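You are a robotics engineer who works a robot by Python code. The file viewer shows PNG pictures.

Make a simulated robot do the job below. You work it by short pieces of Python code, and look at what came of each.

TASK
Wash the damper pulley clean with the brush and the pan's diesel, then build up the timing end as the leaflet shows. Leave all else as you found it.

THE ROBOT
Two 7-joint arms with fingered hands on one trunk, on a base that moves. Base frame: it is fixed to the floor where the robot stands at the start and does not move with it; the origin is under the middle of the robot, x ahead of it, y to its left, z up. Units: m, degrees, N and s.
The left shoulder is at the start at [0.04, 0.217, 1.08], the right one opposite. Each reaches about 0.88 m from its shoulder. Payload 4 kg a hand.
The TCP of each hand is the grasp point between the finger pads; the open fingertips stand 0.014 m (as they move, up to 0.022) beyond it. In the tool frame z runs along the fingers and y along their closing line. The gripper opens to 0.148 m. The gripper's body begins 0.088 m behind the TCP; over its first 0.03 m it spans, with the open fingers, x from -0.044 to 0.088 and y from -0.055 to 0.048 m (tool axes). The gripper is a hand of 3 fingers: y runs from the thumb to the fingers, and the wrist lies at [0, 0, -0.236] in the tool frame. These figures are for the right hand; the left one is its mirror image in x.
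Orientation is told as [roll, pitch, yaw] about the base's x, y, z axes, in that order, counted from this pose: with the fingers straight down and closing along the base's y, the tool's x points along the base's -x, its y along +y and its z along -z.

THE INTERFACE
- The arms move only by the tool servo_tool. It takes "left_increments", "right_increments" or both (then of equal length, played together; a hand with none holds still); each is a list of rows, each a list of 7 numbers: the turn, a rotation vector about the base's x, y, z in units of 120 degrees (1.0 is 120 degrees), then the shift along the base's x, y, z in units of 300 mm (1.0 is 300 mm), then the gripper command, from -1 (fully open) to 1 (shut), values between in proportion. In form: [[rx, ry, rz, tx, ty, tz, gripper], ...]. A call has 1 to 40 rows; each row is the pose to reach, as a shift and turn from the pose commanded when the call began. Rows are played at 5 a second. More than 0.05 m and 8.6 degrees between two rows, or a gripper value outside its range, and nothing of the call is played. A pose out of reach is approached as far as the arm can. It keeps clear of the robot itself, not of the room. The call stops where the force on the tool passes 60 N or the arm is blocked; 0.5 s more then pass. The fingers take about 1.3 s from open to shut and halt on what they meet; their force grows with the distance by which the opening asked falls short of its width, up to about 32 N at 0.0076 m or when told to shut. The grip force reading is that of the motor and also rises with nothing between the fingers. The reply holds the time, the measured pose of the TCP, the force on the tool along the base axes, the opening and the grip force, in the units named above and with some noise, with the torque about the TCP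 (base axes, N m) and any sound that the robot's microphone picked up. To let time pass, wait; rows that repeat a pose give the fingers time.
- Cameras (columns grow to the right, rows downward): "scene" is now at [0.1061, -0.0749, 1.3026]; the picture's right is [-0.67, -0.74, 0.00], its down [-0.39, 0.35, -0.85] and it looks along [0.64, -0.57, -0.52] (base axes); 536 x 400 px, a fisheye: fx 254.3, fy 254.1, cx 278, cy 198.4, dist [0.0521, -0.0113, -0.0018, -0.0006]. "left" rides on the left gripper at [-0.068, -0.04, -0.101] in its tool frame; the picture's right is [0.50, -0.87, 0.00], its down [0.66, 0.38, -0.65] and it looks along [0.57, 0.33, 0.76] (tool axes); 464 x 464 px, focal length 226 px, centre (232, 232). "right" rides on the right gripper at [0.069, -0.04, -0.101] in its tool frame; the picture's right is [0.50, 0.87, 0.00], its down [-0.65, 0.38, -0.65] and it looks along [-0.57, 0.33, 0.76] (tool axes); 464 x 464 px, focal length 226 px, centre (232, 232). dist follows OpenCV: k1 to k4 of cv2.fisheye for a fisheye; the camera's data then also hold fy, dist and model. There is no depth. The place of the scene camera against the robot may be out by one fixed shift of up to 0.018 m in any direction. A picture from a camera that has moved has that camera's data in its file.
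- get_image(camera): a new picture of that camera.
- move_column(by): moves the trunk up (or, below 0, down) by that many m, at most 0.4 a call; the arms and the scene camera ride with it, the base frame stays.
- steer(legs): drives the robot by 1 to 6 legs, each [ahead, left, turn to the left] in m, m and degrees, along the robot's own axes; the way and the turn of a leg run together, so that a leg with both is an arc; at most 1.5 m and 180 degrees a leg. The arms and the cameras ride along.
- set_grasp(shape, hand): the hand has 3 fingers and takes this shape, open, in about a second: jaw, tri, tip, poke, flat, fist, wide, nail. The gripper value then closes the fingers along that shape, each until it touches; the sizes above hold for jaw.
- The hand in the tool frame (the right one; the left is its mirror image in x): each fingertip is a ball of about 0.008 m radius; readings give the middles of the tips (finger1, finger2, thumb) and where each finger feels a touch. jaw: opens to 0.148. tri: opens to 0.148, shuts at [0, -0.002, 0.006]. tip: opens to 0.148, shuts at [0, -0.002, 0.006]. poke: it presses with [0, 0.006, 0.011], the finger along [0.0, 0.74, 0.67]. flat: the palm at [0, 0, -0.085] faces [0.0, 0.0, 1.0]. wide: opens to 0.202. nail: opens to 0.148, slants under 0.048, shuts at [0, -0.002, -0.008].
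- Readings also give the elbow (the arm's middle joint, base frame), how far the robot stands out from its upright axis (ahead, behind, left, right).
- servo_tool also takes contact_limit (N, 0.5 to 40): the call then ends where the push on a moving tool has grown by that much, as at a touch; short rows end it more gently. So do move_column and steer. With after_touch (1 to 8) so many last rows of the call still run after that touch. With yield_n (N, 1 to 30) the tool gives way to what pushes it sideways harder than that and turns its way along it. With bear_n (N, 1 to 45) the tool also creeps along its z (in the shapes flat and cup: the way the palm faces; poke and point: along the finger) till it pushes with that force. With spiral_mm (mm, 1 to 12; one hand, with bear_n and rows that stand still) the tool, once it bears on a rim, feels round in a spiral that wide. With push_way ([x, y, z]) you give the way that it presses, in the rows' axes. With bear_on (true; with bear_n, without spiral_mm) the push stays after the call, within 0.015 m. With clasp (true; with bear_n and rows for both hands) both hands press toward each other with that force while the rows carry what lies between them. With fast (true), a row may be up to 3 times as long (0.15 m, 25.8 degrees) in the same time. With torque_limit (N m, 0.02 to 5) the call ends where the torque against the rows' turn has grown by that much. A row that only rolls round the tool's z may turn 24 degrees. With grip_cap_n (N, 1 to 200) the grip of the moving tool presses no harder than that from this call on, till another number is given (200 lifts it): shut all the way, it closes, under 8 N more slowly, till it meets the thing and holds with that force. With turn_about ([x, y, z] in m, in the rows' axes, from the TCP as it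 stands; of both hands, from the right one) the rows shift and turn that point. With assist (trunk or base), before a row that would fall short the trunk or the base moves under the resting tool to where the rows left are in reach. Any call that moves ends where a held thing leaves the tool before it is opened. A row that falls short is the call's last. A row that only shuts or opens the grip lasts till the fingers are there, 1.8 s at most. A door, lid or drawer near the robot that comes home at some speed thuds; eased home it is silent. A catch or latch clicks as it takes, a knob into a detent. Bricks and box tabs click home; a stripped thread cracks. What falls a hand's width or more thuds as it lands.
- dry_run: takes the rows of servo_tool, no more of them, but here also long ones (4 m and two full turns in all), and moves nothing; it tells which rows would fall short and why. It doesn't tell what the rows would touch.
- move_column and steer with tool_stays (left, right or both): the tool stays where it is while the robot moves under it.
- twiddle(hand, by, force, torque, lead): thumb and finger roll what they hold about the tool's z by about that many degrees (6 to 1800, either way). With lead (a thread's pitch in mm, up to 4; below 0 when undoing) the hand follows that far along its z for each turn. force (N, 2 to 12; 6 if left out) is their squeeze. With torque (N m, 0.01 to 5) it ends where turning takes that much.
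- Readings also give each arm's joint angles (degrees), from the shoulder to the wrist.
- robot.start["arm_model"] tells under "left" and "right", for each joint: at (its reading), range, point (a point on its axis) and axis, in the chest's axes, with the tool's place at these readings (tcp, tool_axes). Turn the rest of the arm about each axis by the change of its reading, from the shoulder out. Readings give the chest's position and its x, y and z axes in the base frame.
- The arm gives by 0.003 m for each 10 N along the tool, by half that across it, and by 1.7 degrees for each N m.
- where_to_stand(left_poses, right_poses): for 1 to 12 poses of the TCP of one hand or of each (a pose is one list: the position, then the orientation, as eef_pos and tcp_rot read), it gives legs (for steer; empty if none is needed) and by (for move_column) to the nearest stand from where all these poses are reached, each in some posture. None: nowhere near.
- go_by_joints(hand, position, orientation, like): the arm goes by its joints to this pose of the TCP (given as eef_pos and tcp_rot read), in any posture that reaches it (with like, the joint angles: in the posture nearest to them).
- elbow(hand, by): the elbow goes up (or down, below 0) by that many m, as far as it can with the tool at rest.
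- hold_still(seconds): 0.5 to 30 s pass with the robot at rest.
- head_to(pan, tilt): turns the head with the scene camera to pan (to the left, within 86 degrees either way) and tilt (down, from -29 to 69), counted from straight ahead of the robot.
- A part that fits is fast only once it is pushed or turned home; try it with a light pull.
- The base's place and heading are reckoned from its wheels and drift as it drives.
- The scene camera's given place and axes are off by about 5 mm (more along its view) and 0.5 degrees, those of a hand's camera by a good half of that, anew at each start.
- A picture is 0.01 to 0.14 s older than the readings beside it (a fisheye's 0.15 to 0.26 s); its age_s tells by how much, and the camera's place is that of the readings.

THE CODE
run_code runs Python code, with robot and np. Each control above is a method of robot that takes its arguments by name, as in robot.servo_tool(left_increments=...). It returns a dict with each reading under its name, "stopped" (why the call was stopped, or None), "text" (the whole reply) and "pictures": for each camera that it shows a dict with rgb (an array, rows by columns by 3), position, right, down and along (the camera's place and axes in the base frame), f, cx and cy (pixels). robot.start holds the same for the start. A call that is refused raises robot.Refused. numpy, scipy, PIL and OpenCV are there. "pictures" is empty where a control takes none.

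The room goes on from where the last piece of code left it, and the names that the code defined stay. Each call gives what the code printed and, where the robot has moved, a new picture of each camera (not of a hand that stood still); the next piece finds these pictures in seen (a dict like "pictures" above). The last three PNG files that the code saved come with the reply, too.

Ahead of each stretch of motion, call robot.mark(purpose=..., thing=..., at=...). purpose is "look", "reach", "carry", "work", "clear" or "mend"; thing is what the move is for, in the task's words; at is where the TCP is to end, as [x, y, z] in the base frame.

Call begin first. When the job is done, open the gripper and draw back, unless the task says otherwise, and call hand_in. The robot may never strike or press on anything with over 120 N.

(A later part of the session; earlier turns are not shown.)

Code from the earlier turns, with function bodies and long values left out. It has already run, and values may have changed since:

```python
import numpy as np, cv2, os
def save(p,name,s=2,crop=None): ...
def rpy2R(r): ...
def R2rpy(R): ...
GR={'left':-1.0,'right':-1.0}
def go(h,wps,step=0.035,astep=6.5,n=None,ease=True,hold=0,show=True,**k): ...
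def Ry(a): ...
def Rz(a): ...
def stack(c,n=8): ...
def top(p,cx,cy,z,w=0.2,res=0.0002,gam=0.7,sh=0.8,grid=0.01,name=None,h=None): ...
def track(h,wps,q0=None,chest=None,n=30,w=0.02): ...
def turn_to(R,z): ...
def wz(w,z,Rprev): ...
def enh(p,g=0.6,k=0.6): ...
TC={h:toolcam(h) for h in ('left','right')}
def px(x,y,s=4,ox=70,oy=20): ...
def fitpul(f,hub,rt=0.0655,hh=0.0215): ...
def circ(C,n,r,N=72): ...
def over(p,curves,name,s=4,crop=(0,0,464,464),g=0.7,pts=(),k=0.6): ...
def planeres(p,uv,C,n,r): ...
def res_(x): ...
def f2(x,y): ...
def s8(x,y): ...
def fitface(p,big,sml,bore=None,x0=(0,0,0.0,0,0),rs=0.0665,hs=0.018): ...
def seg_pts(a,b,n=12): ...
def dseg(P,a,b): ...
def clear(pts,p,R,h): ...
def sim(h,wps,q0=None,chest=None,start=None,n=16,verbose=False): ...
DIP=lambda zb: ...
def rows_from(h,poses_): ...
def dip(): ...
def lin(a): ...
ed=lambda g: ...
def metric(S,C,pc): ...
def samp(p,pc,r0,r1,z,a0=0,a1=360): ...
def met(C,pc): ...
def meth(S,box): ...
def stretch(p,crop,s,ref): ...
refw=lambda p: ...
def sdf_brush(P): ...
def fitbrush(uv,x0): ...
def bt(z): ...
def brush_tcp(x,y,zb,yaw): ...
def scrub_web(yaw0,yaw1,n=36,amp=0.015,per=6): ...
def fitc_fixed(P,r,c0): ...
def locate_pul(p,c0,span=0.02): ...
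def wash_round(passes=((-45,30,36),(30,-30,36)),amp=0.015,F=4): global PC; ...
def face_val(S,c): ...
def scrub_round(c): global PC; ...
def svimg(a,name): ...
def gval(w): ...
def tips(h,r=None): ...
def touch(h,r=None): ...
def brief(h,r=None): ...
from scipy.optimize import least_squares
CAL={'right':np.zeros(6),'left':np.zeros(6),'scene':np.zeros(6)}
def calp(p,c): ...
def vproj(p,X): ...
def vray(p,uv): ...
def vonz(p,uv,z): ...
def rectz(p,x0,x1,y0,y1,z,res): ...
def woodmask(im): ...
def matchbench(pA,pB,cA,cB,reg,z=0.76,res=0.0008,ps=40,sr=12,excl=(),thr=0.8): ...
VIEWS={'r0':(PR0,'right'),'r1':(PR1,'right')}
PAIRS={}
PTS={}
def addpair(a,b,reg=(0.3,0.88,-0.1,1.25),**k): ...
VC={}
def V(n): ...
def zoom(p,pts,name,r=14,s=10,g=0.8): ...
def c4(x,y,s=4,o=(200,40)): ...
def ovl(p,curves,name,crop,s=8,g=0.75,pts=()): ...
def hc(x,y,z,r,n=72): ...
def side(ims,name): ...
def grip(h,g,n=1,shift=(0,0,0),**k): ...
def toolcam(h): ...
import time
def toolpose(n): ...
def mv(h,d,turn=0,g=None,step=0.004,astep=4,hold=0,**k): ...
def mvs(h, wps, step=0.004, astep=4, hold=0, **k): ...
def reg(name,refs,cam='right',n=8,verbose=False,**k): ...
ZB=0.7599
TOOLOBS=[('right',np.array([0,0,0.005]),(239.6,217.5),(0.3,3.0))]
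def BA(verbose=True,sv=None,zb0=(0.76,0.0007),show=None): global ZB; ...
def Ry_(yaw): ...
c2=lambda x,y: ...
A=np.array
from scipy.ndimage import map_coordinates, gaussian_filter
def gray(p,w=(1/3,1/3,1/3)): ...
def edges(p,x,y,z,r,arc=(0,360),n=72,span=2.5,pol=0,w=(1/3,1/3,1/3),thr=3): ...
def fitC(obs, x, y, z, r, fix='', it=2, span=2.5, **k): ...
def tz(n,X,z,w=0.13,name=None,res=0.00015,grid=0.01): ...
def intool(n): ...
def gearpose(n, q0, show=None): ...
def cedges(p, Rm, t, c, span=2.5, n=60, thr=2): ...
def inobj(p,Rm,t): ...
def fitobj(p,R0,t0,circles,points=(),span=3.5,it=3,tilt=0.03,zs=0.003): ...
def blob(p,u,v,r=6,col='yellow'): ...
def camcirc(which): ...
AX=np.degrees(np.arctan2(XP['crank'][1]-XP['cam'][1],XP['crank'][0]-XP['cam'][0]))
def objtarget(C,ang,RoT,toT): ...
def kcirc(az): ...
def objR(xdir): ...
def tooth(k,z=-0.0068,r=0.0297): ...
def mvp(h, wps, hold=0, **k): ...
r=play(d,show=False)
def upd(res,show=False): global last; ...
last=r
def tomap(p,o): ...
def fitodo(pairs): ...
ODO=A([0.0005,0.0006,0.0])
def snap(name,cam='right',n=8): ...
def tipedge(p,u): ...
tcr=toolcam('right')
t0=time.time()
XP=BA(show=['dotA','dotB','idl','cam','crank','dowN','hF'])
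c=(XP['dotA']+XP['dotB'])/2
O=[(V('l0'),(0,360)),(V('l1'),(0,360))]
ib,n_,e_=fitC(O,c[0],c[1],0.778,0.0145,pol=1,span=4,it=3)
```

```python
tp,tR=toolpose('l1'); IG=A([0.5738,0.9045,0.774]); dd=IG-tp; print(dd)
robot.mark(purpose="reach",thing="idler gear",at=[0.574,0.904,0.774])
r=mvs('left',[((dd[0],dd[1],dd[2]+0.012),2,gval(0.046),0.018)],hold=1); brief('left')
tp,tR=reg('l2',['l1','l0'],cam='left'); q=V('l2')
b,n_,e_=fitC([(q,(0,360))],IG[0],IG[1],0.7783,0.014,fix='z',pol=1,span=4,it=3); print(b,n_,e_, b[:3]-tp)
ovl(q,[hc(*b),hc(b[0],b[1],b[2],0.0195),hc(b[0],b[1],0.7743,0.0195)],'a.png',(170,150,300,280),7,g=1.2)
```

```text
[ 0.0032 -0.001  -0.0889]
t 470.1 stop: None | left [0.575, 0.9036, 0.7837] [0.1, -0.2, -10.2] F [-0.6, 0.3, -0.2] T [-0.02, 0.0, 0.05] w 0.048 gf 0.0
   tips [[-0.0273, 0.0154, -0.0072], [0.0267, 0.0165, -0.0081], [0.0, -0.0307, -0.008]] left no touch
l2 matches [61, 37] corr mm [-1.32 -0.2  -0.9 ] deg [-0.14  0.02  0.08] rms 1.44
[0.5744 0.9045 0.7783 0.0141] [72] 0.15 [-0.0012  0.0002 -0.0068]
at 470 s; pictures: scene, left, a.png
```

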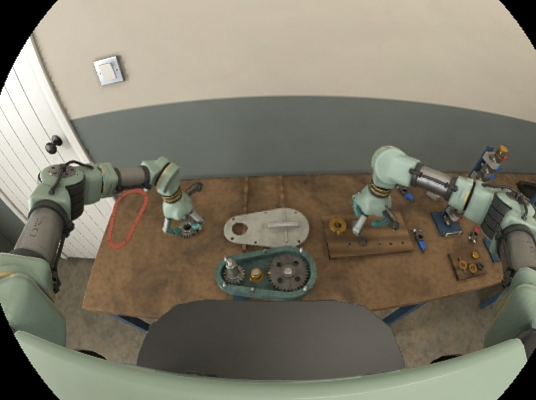

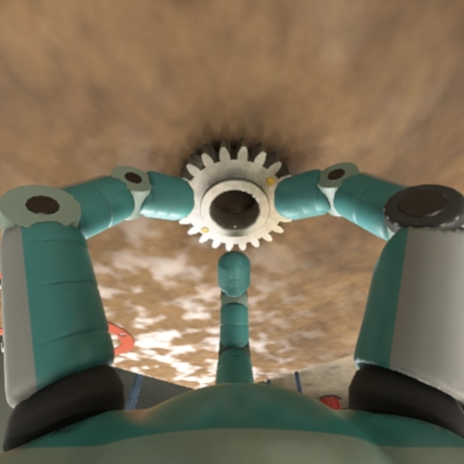

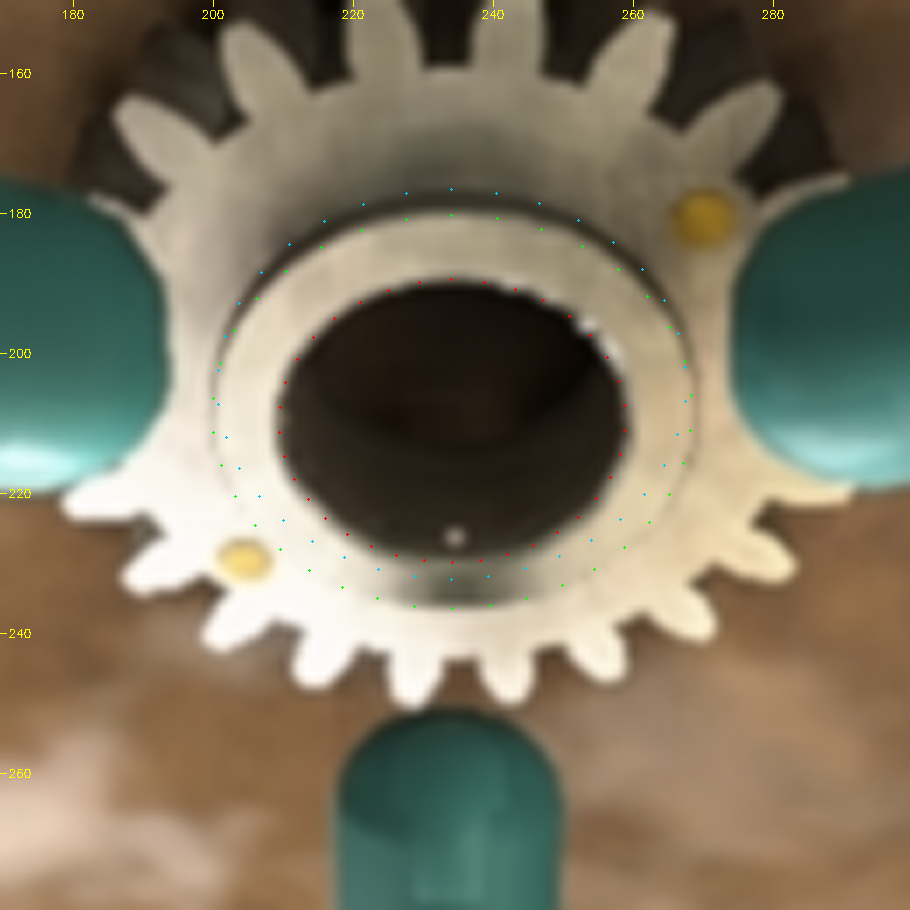

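```python
r=mv('left',(-0.0008,0.0002,-0.016),step=0.002,contact_limit=3); brief('left')
r=robot.servo_tool(left_increments=[[0,0,0,0,0,0,1.0]]*3,bear_n=3,grip_cap_n=18); GR['left']=1.0; upd(r); brief('left')
snap('l3','left')
robot.mark(purpose="carry",thing="idler gear",at=[0.4036,0.66,0.85])
r=mvs('left',[((0,0,0.006),0,None,0.003),((0,0,0.014),0,None,0.004)],hold=3); brief('left')
snap('l4','left'); side([ovl(intool(n),[],None,(170,150,300,280),5,g=1.2) for n in ('l3','l4')],'a.png')
```

```text
t 472.2 stop: stopped in row 8 (left hand): the force on the tool changed by as much as was asked; the commanded pose now lies on the row's line, as far along as the tool got | left [0.5729, 0.9031, 0.7743] [0.1, -0.2, -10.2] F [0.3, -0.2, 0.8] T [0.05, 0.01, 0.0] w 0.0476 gf 0.0
   tips [[-0.0273, 0.0154, -0.0072], [0.0267, 0.0165, -0.0081], [0.0, -0.0307, -0.008]] left_touch: [-, [0.0251, 0.0098, -0.0001], -]
   | stopped in row 8 (left hand): the force on the tool changed by as much as was asked; the commanded pose now lies on the row's line, as far along as the tool got
t 474.1 stop: None | left [0.5743, 0.904, 0.7752] [0.1, -0.2, -10.1] F [-1.3, 0.5, 3.3] T [0.0, -0.03, -0.02] w 0.0352 gf 12.9
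   tips [[-0.0213, 0.0119, -0.0096], [0.0219, 0.0119, -0.0091], [-0.0002, -0.0257, -0.009]] left_touch: [[-0.0183, 0.0092, -0.0017], [0.017, 0.0098, -0.0019], [0.0015, -0.0195, -0.0019]]
t 475.6 stop: None | left [0.5728, 0.9023, 0.7891] [0.1, -0.2, -10.2] F [-0.2, -0.1, -4.0] T [0.04, 0.0, 0.06] w 0.0333 gf 18.2
   tips [[-0.0226, 0.0116, -0.0079], [0.021, 0.0121, -0.0088], [0.0002, -0.0248, -0.0078]] left_touch: [[-0.0183, 0.0093, -0.0002], [0.016, 0.0112, -0.0009], [0.0009, -0.0197, -0.0003]]
at 476 s; pictures: scene, left, a.png
```

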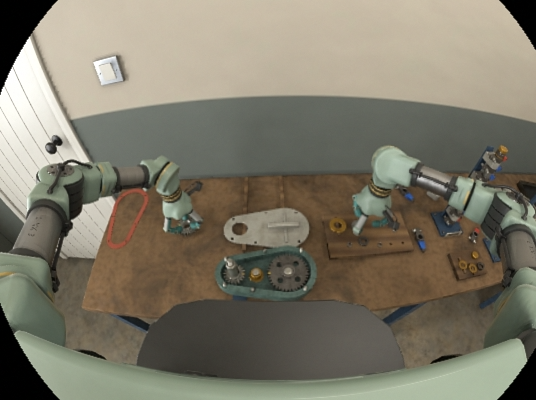

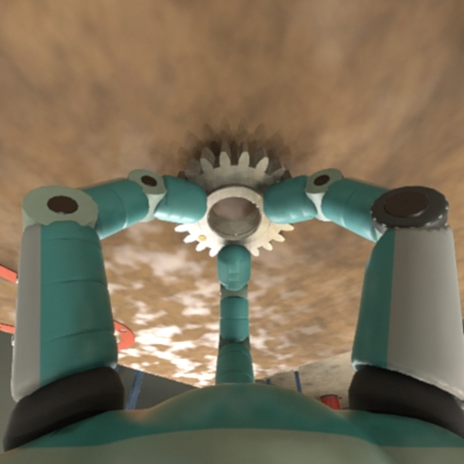

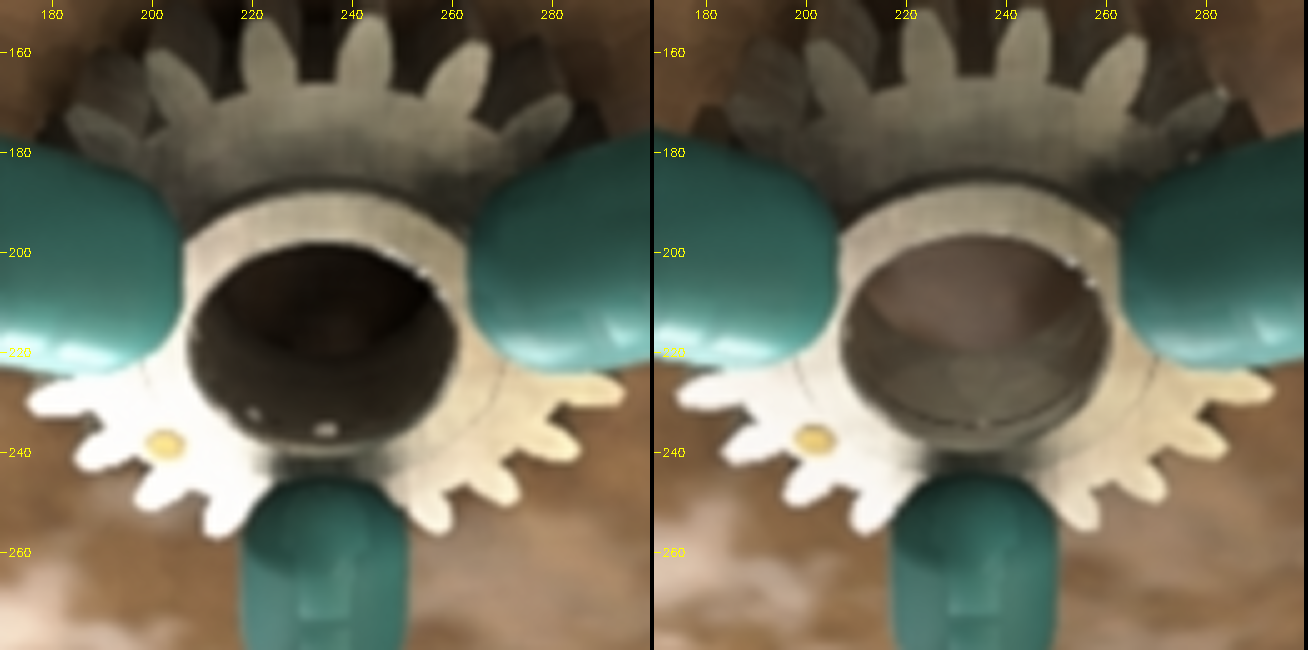

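```python
r=robot.hold_still(seconds=1.5); upd(r); brief('left'); snap('l5','left')
def itooth(k,z=-0.003,r=0.036): a=np.radians(360/22*(k+.5)); return (r*np.cos(a),r*np.sin(a),z)
for n in('l3','l4','l5'):
    p=intool(n); print(n,fitC([(p,(0,360))],0,0,-0.002,0.0141,fix='r',pol=1,span=4,it=3),blob(p,202,238,5))
```

```text
t 477.1 stop: None | left [0.5729, 0.9023, 0.7891] [0.1, -0.2, -10.2] F [-0.2, -0.6, -2.8] T [-0.02, -0.01, -0.02] w 0.0332 gf 18.4
   tips [[-0.0226, 0.0116, -0.0079], [0.0209, 0.0114, -0.0084], [0.0002, -0.0248, -0.0078]] left_touch: [[-0.0176, 0.0087, -0.0008], [0.0174, 0.0116, -0.0017], [0.001, -0.02, -0.0007]]
l3 (array([-0.    , -0.0005, -0.0038,  0.0141]), [65], 0.11) [202.6721 238.6621]
l4 (array([-0.0015, -0.0013, -0.005 ,  0.0141]), [63], 0.1) [201.6583 237.7263]
l5 (array([-0.0012, -0.0011, -0.0046,  0.0141]), [64], 0.15) [202.1285 237.8579]
at 477 s; pictures: scene
```

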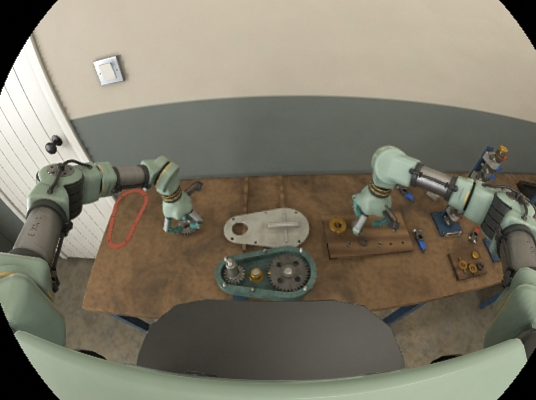

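```python
def phase(p,Rm,t,r,z,N,arcs):
    q=inobj(p,Rm,t); G=gray(p); out=[]
    for a0,a1 in arcs:
        per=360/N; a1=a0+np.floor((a1-a0)/per)*per
        a=np.radians(np.linspace(a0,a1,400,endpoint=False)); uv=vproj(q,np.stack([r*np.cos(a),r*np.sin(a),0*a+z],1))
        v=map_coordinates(G,[uv[:,1],uv[:,0]],order=1); v=v-np.polyval(np.polyfit(a,v,1),a)
        c=(v*np.exp(1j*N*a)).mean(); out.append((round(np.degrees(np.angle(c))/N,2),round(abs(c),1)))
    return out
p=intool('l5'); b,_,_=fitC([(p,(0,360))],0,0,-0.002,0.0141,fix='z',pol=1,span=4,it=3); print(b)
tR0=rpy2R([0,0,-10.2]); RiT=tR0.T@Rz(92.2); tiT=A(b[:3])
az=(330-10.2)-92.2
print(az,phase(p,RiT,tiT,0.0325,-0.003,22,[(az-35,az+35),(az+105,az+160),(az+200,az+255)]), 'tooth expected at ±8.18')
print('flat',phase(V('l1'),Rz(92.2),A([0.5738,0.9045,0.7773]),0.0325,-0.003,22,[(0,90),(90,180),(180,270),(270,360)]))
print('cam',phase(V('r34'),Rz(AX),A([0.4091,0.5729,0.823]),0.054,-0.008,36,[(10,70),(70,130),(130,190)]),phase(V('r23'),Rz(AX),A([0.4091,0.5729,0.823]),0.054,-0.008,36,[(-70,0),(100,160),(160,220)]))
print('crank',phase(V('r29'),Rz(AX-180),A([0.4002,0.7202,0.8225]),0.027,-0.0072,18,[(-70,0),(-170,-90),(130,190)]))
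top(V('r34'),0.404,0.655,0.8153,w=0.11,res=0.00012,name='a.png')
```

```text
[ 0.0006 -0.0001 -0.002   0.0145]
227.60000000000002 [(np.float64(7.28), np.float64(22.5)), (np.float64(6.3), np.float64(40.4)), (np.float64(-7.97), np.float64(26.3))] tooth expected at ±8.18
flat [(np.float64(8.02), np.float64(32.1)), (np.float64(7.99), np.float64(35.1)), (np.float64(8.01), np.float64(38.6)), (np.float64(8.01), np.float64(28.1))]
cam [(np.float64(0.42), np.float64(14.3)), (np.float64(1.03), np.float64(13.0)), (np.float64(1.86), np.float64(12.3))] [(np.float64(-1.0), np.float64(7.1)), (np.float64(3.05), np.float64(14.0)), (np.float64(3.13), np.float64(13.4))]
crank [(np.float64(0.65), np.float64(17.0)), (np.float64(-1.01), np.float64(13.5)), (np.float64(-3.54), np.float64(9.6))]
at 477 s; pictures: a.png
```

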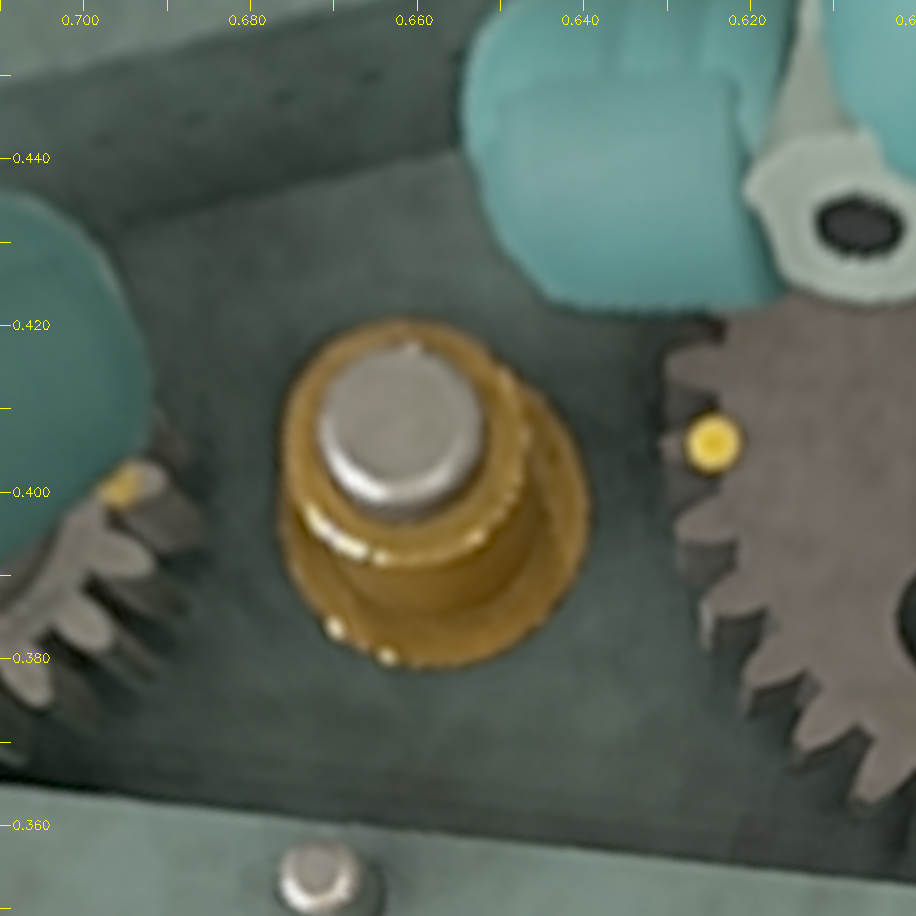

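```python
RiT=tR0.T@Rz(91.3); tiT=A([0.0004,-0.0002,-0.002])
pt,Rt=objtarget([0.4036-ODO[0],0.6602-ODO[1],0.848],93.9,RiT,tiT); print(pt,R2rpy(Rt))
wps=[([0.565,0.885,0.86],None,None),([0.51,0.76,0.915],None,None),([0.44,0.665,0.92],Rt,None),([pt[0],pt[1],0.905],Rt,None),([pt[0],pt[1],0.88],Rt,None),(pt,Rt,None)]
sim('left',wps)
r=go('left',wps,step=0.018,hold=1,show=False); brief('left')
if r['stopped'] is None:
    tp,tR=reg('l6',['r26','r5','r4','r12','r19'],cam='left'); q=V('l6'); save(q['rgb'],'l.png',2)
```

```text
[0.4035 0.6597 0.846 ] [ 0.   0.  -7.6]
left end q [  81.   16. -117.  109. -131.   77.  -21.] el [0.41  0.91  1.206] short 0.0 {'leaflet': 1.306, 'post': 0.812, 'pattern': 0.609}
t 483.7 stop: None | left [0.4034, 0.6607, 0.8445] [0.1, -0.1, -7.6] F [-0.8, 0.4, -2.6] T [-0.01, 0.0, 0.04] w 0.033 gf 18.1
   tips [[-0.02, 0.0116, -0.0083], [0.0209, 0.0114, -0.0084], [0.0002, -0.0248, -0.0078]] left_touch: [[-0.0181, 0.0097, -0.0008], [0.0171, 0.0115, -0.001], [0.0011, -0.0204, -0.0003]]
l6 matches [0, 0, 0, 3, 0] corr mm [-0.2  -0.61 -0.41] deg [ 0.13 -0.1   0.06] rms 0.66
at 484 s; pictures: scene, left, l.png
```

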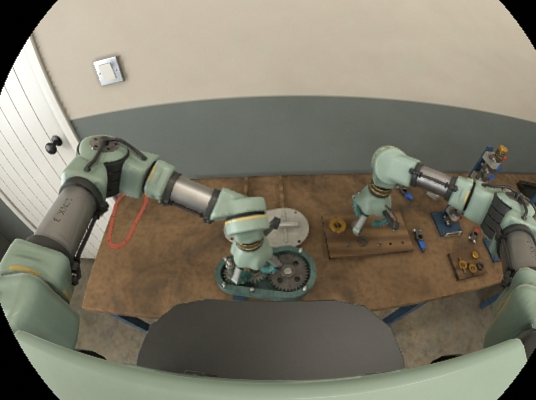

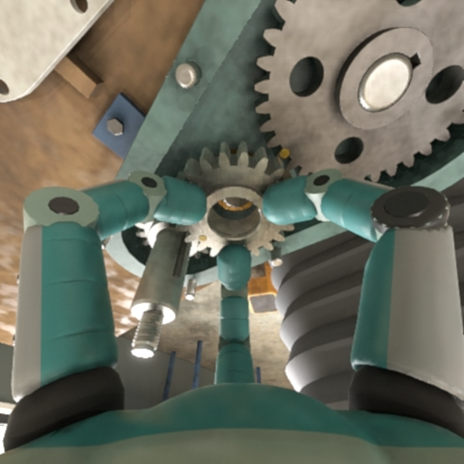

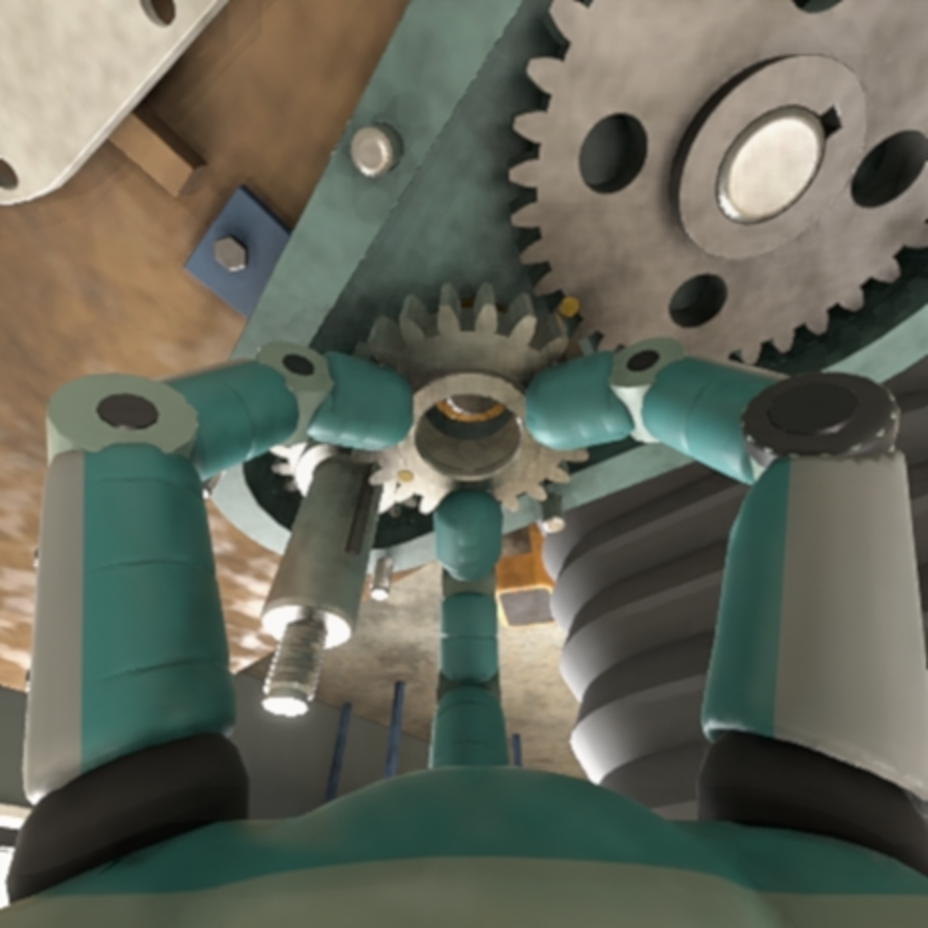

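```python
MAP=dict(XP); MAP['cam']=A([0.4089,0.5728,0.8252]); MAP['crank']=A([0.4001,0.7202,0.9003]); MAP['dowF']=A([0.4651,0.6378,0.8389]); MAP['idl']=A([0.4036,0.6602,0.8246])
def regp(name,obs,sv=(0.0007,0.003),show=None):
    p,c=VIEWS[name]
    def f(x):
        C=calp(p,CAL[c]+x)
        return np.r_[np.concatenate([(vproj(C,MAP[k])[0]-uv)/0.5 for k,uv in obs.items()]),x/np.repeat(sv,3)]
    s=least_squares(f,np.zeros(6),loss='soft_l1',f_scale=2,x_scale=0.001); VC[name]=s.x
    print(name,'corr mm',np.round(s.x[:3]*1000,2),'deg',np.round(np.degrees(s.x[3:]),2),'res px',np.round(s.fun[:-6]*0.5,1))
    if show: zoom(V(name),list(obs.values()),show,r=16,s=8,g=1.0)
    return toolpose(name)
q=V('l6')
ce=edges(q,*MAP['cam'],0.009,pol=0); 
cc,_,_=fitC([(q,(0,360))],*MAP['cam'],0.0105,fix='z',pol=0,span=3,it=3); print(cc)
obs={'dowF':A(c2(368,152)),'cam':A(c2(771,165)),'crank':A(c2(286,707)),'stud2':A(c2(379,596)),'dowN':A(c2(553,524))}
tp,tR=regp('l6',obs,show='a.png'); q=V('l6'); p=intool('l6')
b,_,_=fitC([(p,(0,360))],0,0,-0.002,0.0141,fix='z',pol=0,span=3,it=3); print(b, 'gear',tp+tR@A(b[:3]),R2rpy(tR))
print(phase(p,RiT,A(b[:3]),0.0325,-0.003,22,[(az-35,az+35)]),blob(p,202,238,5))
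ovl(q,[hc(*MAP['idl'],0.0075),hc(0.4036,0.6602,0.8186,0.014)],'b.png',(190,160,280,250),9,g=1.0)
```

```text
[0.4089 0.5725 0.8252 0.0098]
l6 corr mm [ 0.23 -0.7  -0.22] deg [-0.04 -0.01  0.46] res px [ 0.5 -0.2 -0.3  0.1 -0.9  0.   0.2 -0.5  0.7  0.4]
[ 0.0001 -0.     -0.002   0.0142] gear [0.4037 0.662  0.847 ] [-0.1097  0.1931 -7.9591]
[(np.float64(7.61), np.float64(17.7))] [202.3069 237.8136]
at 484 s; pictures: a.png, b.png
```

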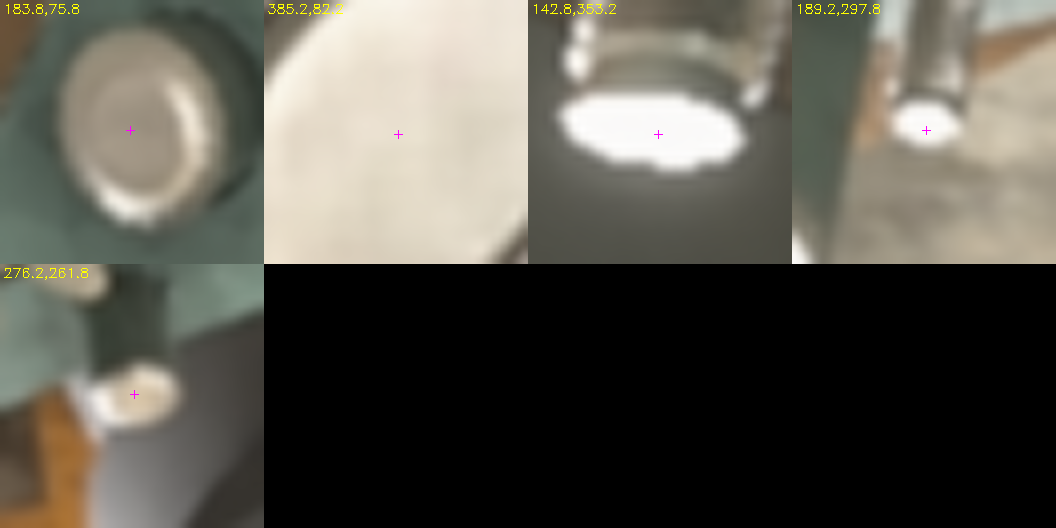

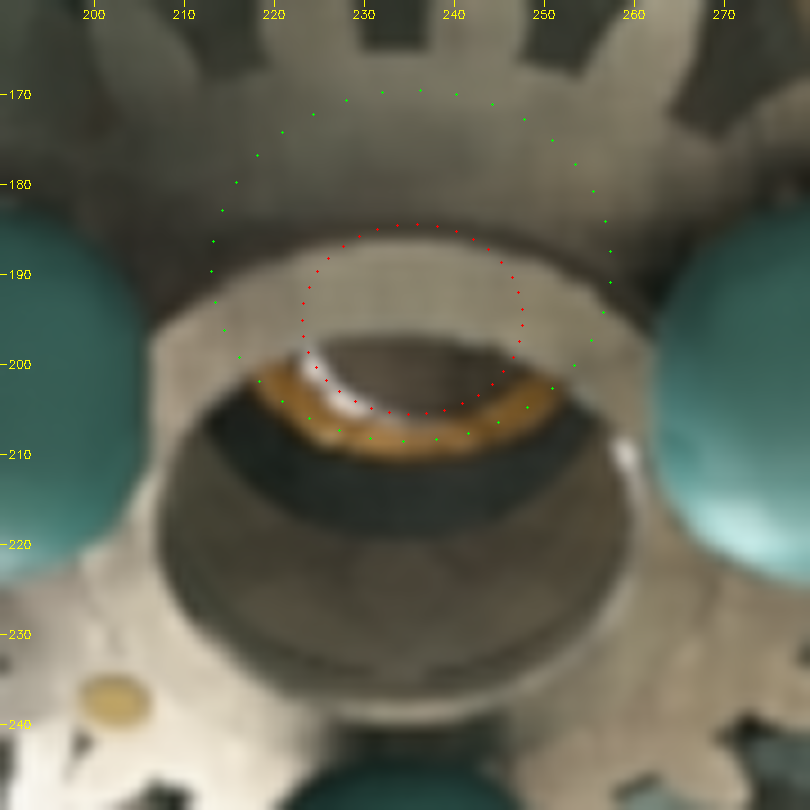

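```python
robot.mark(purpose="work",thing="idler gear",at=[0.4036,0.660,0.817])
r=mvs('left',[((-0.0005,-0.0013,-0.005),0.3,None,0.0025),((-0.0005,-0.0013,-0.032),0.3,None,0.0015)],contact_limit=6); brief('left')
snap('l7','left'); save(V('l7')['rgb'],'l.png',2)
```

```text
t 486.1 stop: stopped in row 10 (left hand): the force on the tool changed by as much as was asked; the commanded pose now lies on the row's line, as far along as the tool got | left [0.4032, 0.66, 0.8359] [0.1, 0.0, -7.1] F [0.1, 0.1, -1.4] T [0.0, 0.02, 0.03] w 0.0336 gf 17.9
   tips [[-0.02, 0.0116, -0.0083], [0.0214, 0.0115, -0.0074], [0.0003, -0.0246, -0.0094]] left_touch: [[-0.0176, 0.0088, -0.0015], [0.017, 0.0112, -0.0013], [0.0006, -0.0204, -0.0009]]
   | stopped in row 10 (left hand): the force on the tool changed by as much as was asked; the commanded pose now lies on the row's line, as far along as the tool got
at 486 s; pictures: scene, left, l.png
```

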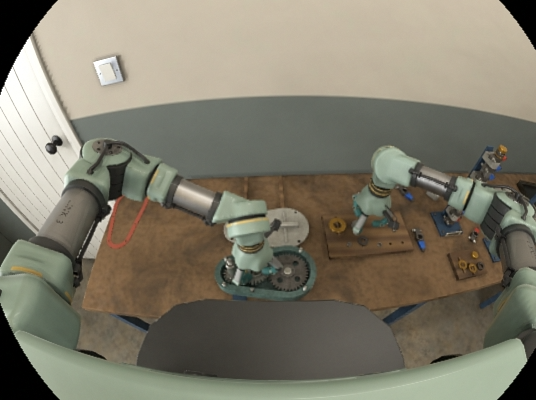

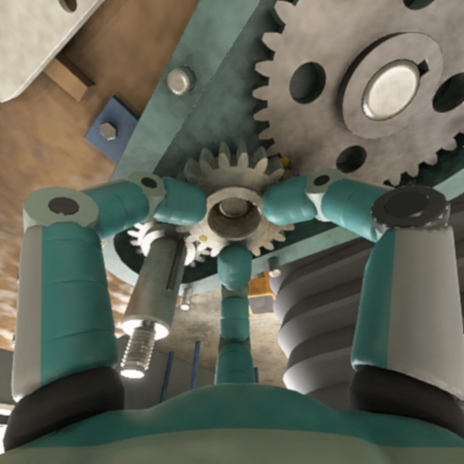

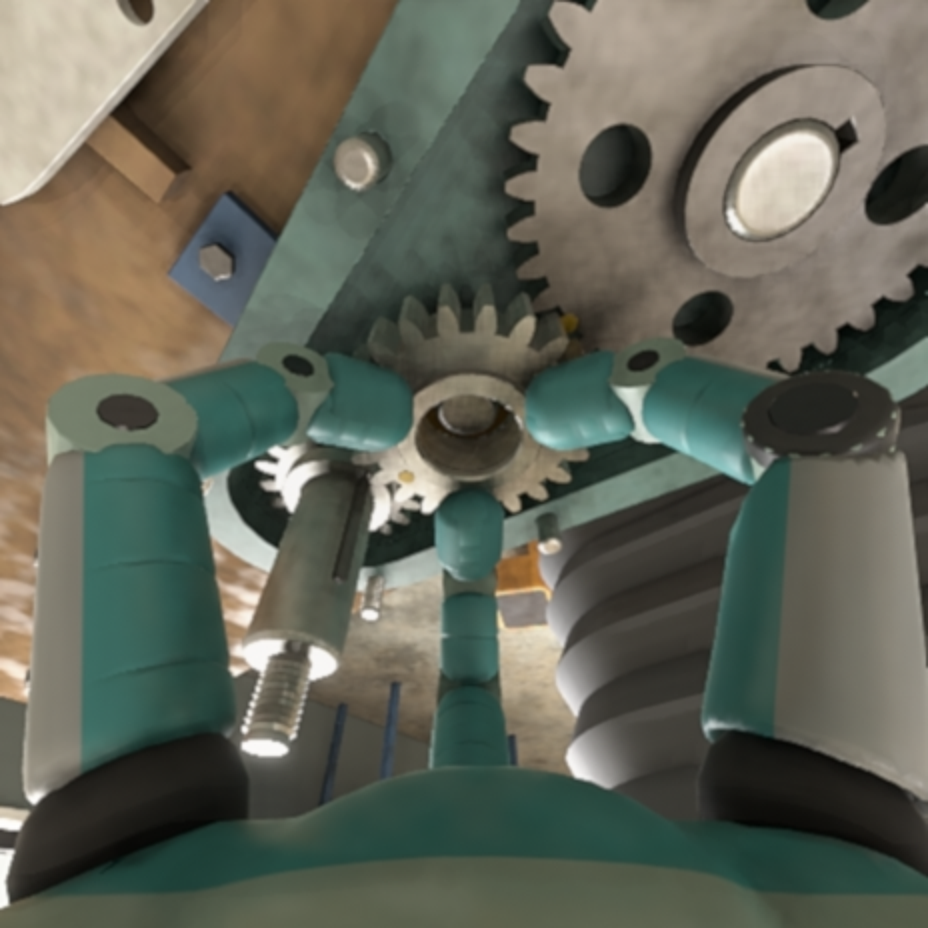

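```python
obs={'dowF':A(c2(355,164)),'cam':A(c2(786,180)),'crank':A(c2(264,748)),'stud2':A(c2(371,615)),'dowN':A(c2(551,546))}
tp,tR=regp('l7',obs); q=V('l7'); p=intool('l7')
b,_,_=fitC([(p,(0,360))],0,0,-0.002,0.0141,fix='z',pol=0,span=3,it=3); g=tp+tR@A(b[:3]); print(b, 'gear',g,R2rpy(tR))
side([ovl(q,[],None,(195,180,275,250),9,g=0.6),ovl(q,[hc(*MAP['idl'],0.0078),hc(0.4036,0.6602,0.8186,0.0143),hc(g[0],g[1],g[2]-0.017,0.0143)],None,(195,180,275,250),9,g=0.6)],'b.png')
```

```text
l7 corr mm [ 0.19  0.16 -0.38] deg [-0.26 -0.2   0.31] res px [ 0.4 -0.5 -0.3  0.2 -0.1  0.1 -0.3 -0.1  0.4  0.4]
[ 0.0004  0.     -0.002   0.0141] gear [0.4031 0.6603 0.8382] [ 0.234   0.2174 -7.4409]
at 486 s; pictures: b.png
```

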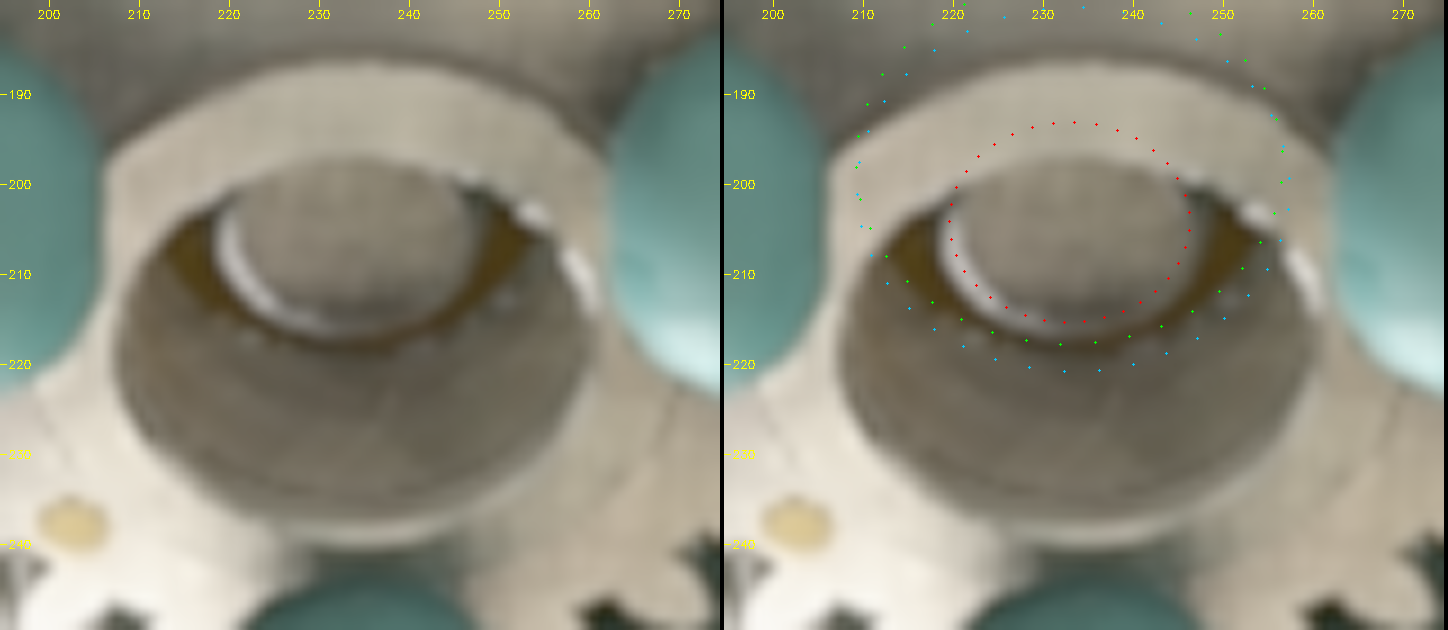

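```python
r=robot.servo_tool(left_increments=[[0,0,0,0,0,0,1.0]]*3,bear_n=7,spiral_mm=2); upd(r); brief('left')
snap('l8','left'); save(V('l8')['rgb'],'l.png',2)
```

```text
t 503.1 stop: None | left [0.4054, 0.6608, 0.835] [0.0, 0.0, -7.0] F [-0.5, 1.1, 1.9] T [0.04, 0.08, -0.01] w 0.0328 gf 17.9
   tips [[-0.0217, 0.0117, -0.0076], [0.021, 0.0117, -0.0078], [0.0003, -0.0246, -0.0094]] left_touch: [[-0.0187, 0.0089, -0.0007], [0.0162, 0.0112, -0.0009], [0.0009, -0.0208, -0.001]]
   | the left tool went since the first touch: [0.0009, 0.0016, 0.0005]
at 503 s; pictures: scene, l.png
```

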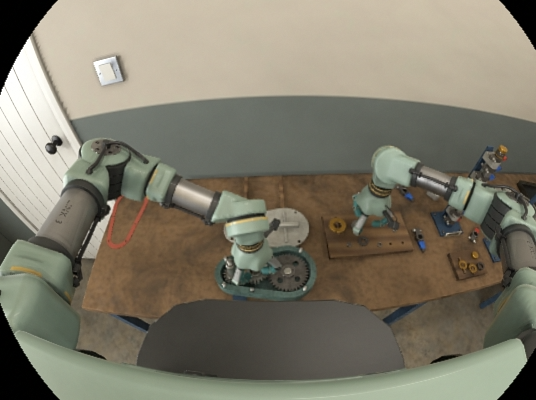

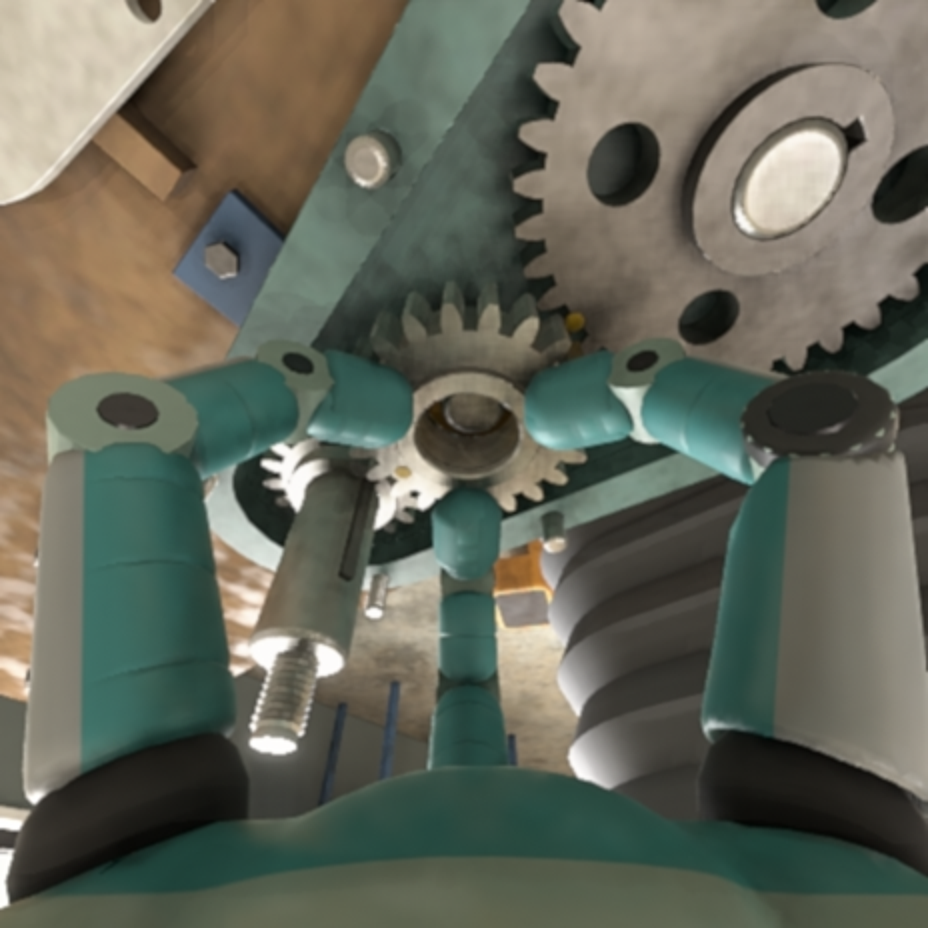

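```python
side([ovl(intool(n),[],None,(195,180,275,250),6,g=0.6) for n in ('l6','l7','l8')],'b.png')
obs={'dowF':A(c2(366,162)),'cam':A(c2(793,179)),'crank':A(c2(273,744)),'stud2':A(c2(374,613)),'dowN':A(c2(556,545))}
tp,tR=regp('l8',obs); q=V('l8'); p=intool('l8')
b,_,_=fitC([(p,(0,360))],0,0,-0.002,0.0141,fix='z',pol=0,span=3,it=3); g=tp+tR@A(b[:3]); print(b, 'gear',g,R2rpy(tR))
print(phase(p,RiT,A(b[:3]),0.0325,-0.003,22,[(az-35,az+35)]),blob(p,201,236,5))
# sizes: bore on the bench, bush on the board and in place
print('bore',fitC([(V('l0'),(0,360)),(V('l1'),(0,360)),(V('l2'),(0,360))],0.5738,0.9045,0.7773,0.0141,fix='z',pol=1,span=2,it=2))
print('bush board',fitC([(V('r30'),(-40,80))],0.5645,0.2703,0.7955,0.014,fix='xyz',pol=0,span=3,it=2,w=(1,0,-1)), fitC([(V('r34'),(0,360))],0.4036,0.6602,0.8186,0.014,fix='z',pol=-1,span=2,it=2))
ovl(V('r34'),[],'a.png',(205,140,270,205),14,g=0.6)
```

```text
l8 corr mm [ 0.84 -1.18  0.04] deg [-0.09 -0.1   0.24] res px [ 0.6 -0.6 -0.5  0.3 -0.4  0.1  0.3  0.   0.3 -0.1]
[-0.0005 -0.0001 -0.002   0.014 ] gear [0.4049 0.6615 0.839 ] [ 0.1325  0.1655 -7.3152]
[(np.float64(6.01), np.float64(20.8))] [201.0668 235.8847]
bore (array([0.5737, 0.9049, 0.7773, 0.0141]), [72, 72, 71], 0.15)
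bush board (array([0.5645, 0.2703, 0.7955, 0.0142]), [72], 0.18) (array([0.404 , 0.6607, 0.8186, 0.0144]), [71], 0.11)
at 503 s; pictures: b.png, a.png
```

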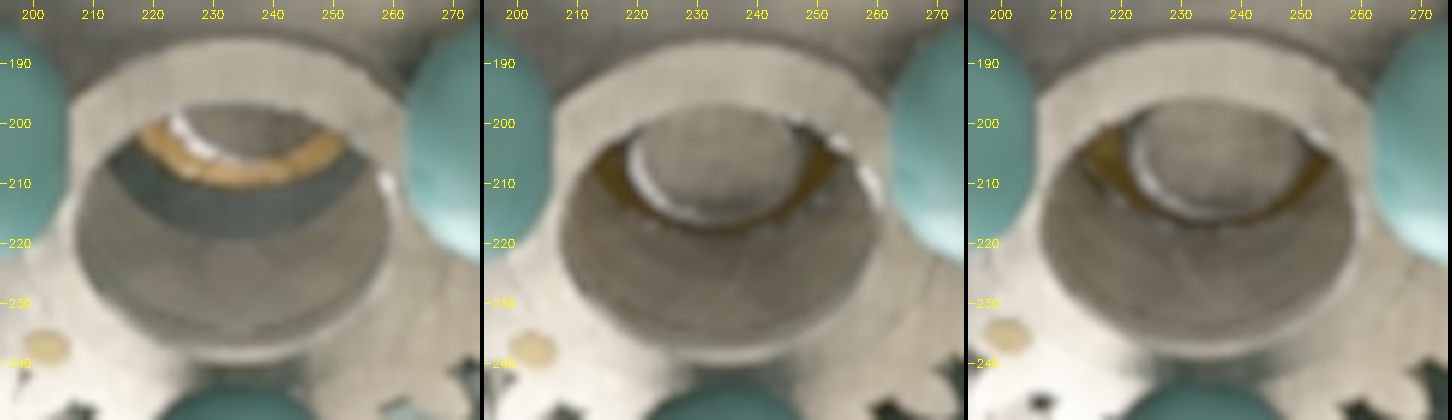

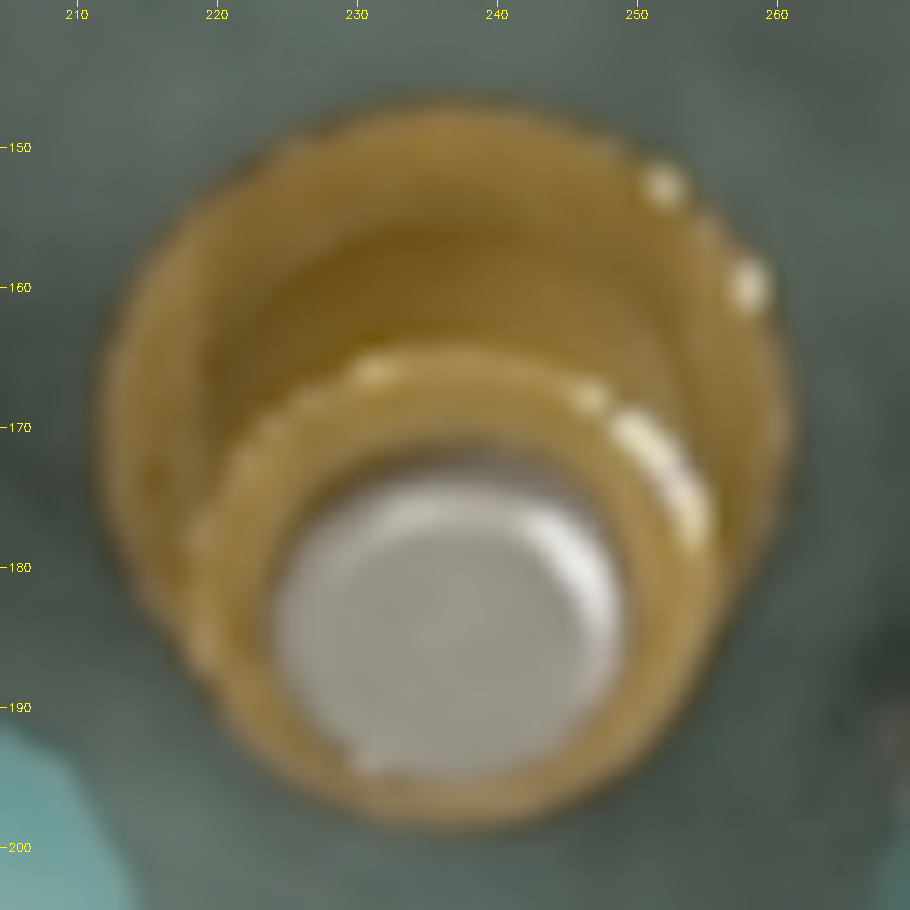

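```python
r=mvs('left',[((0,0,0.003),0,None,0.003),((-0.0027,-0.0002,0.003),1.6,None,0.003)],hold=1); brief('left')
snap('l9','left'); side([ovl(intool(n),[],None,(195,180,275,250),6,g=0.6) for n in ('l6','l8','l9')],'b.png')
```

```text
t 504.0 stop: None | left [0.4017, 0.6607, 0.8359] [0.2, 0.2, -5.6] F [2.0, 1.9, -3.1] T [0.03, -0.03, 0.04] w 0.0328 gf 18.2
   tips [[-0.0217, 0.0117, -0.0076], [0.021, 0.0117, -0.0078], [0.0003, -0.0246, -0.0094]] left_touch: [[-0.0177, 0.0093, -0.0004], [0.0165, 0.0115, -0.0011], [0.0015, -0.0198, -0.001]]
at 504 s; pictures: scene, b.png
```

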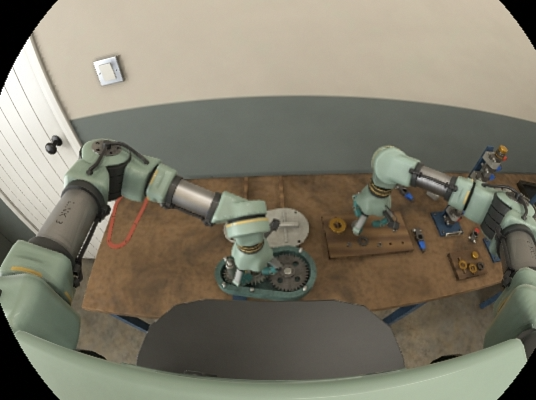

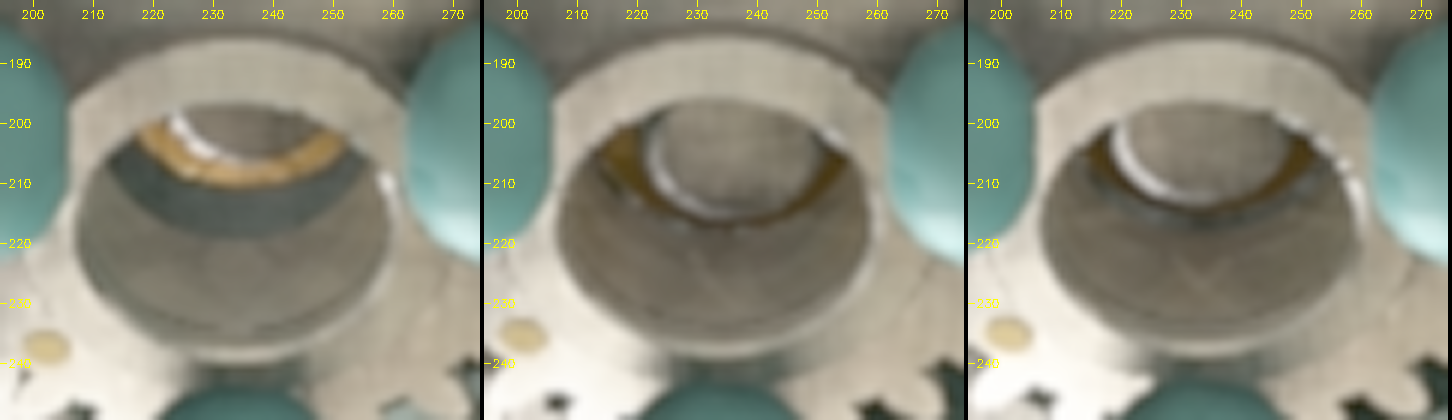

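```python
r=mvs('left',[((0.0003,0.0003,-0.003),0,None,0.0015),((0.0003,0.0003,-0.022),0,None,0.0015)],contact_limit=9); brief('left')
snap('l10','left'); save(V('l10')['rgb'],'l.png',2)
```

```text
t 505.7 stop: stopped in row 6 (left hand): the force on the tool changed by as much as was asked; the commanded pose now lies on the row's line, as far along as the tool got | left [0.4019, 0.6607, 0.8356] [0.2, 0.3, -5.6] F [-0.4, 0.3, -1.0] T [0.02, -0.01, -0.02] w 0.033 gf 18.2
   tips [[-0.0213, 0.0117, -0.0084], [0.021, 0.0117, -0.0078], [0.0003, -0.0246, -0.0094]] left_touch: [[-0.0177, 0.0096, -0.0011], [0.0172, 0.0107, 0.0], [0.0011, -0.0199, -0.0012]]
   | stopped in row 6 (left hand): the force on the tool changed by as much as was asked; the commanded pose now lies on the row's line, as far along as the tool got
at 506 s; pictures: scene, l.png
```

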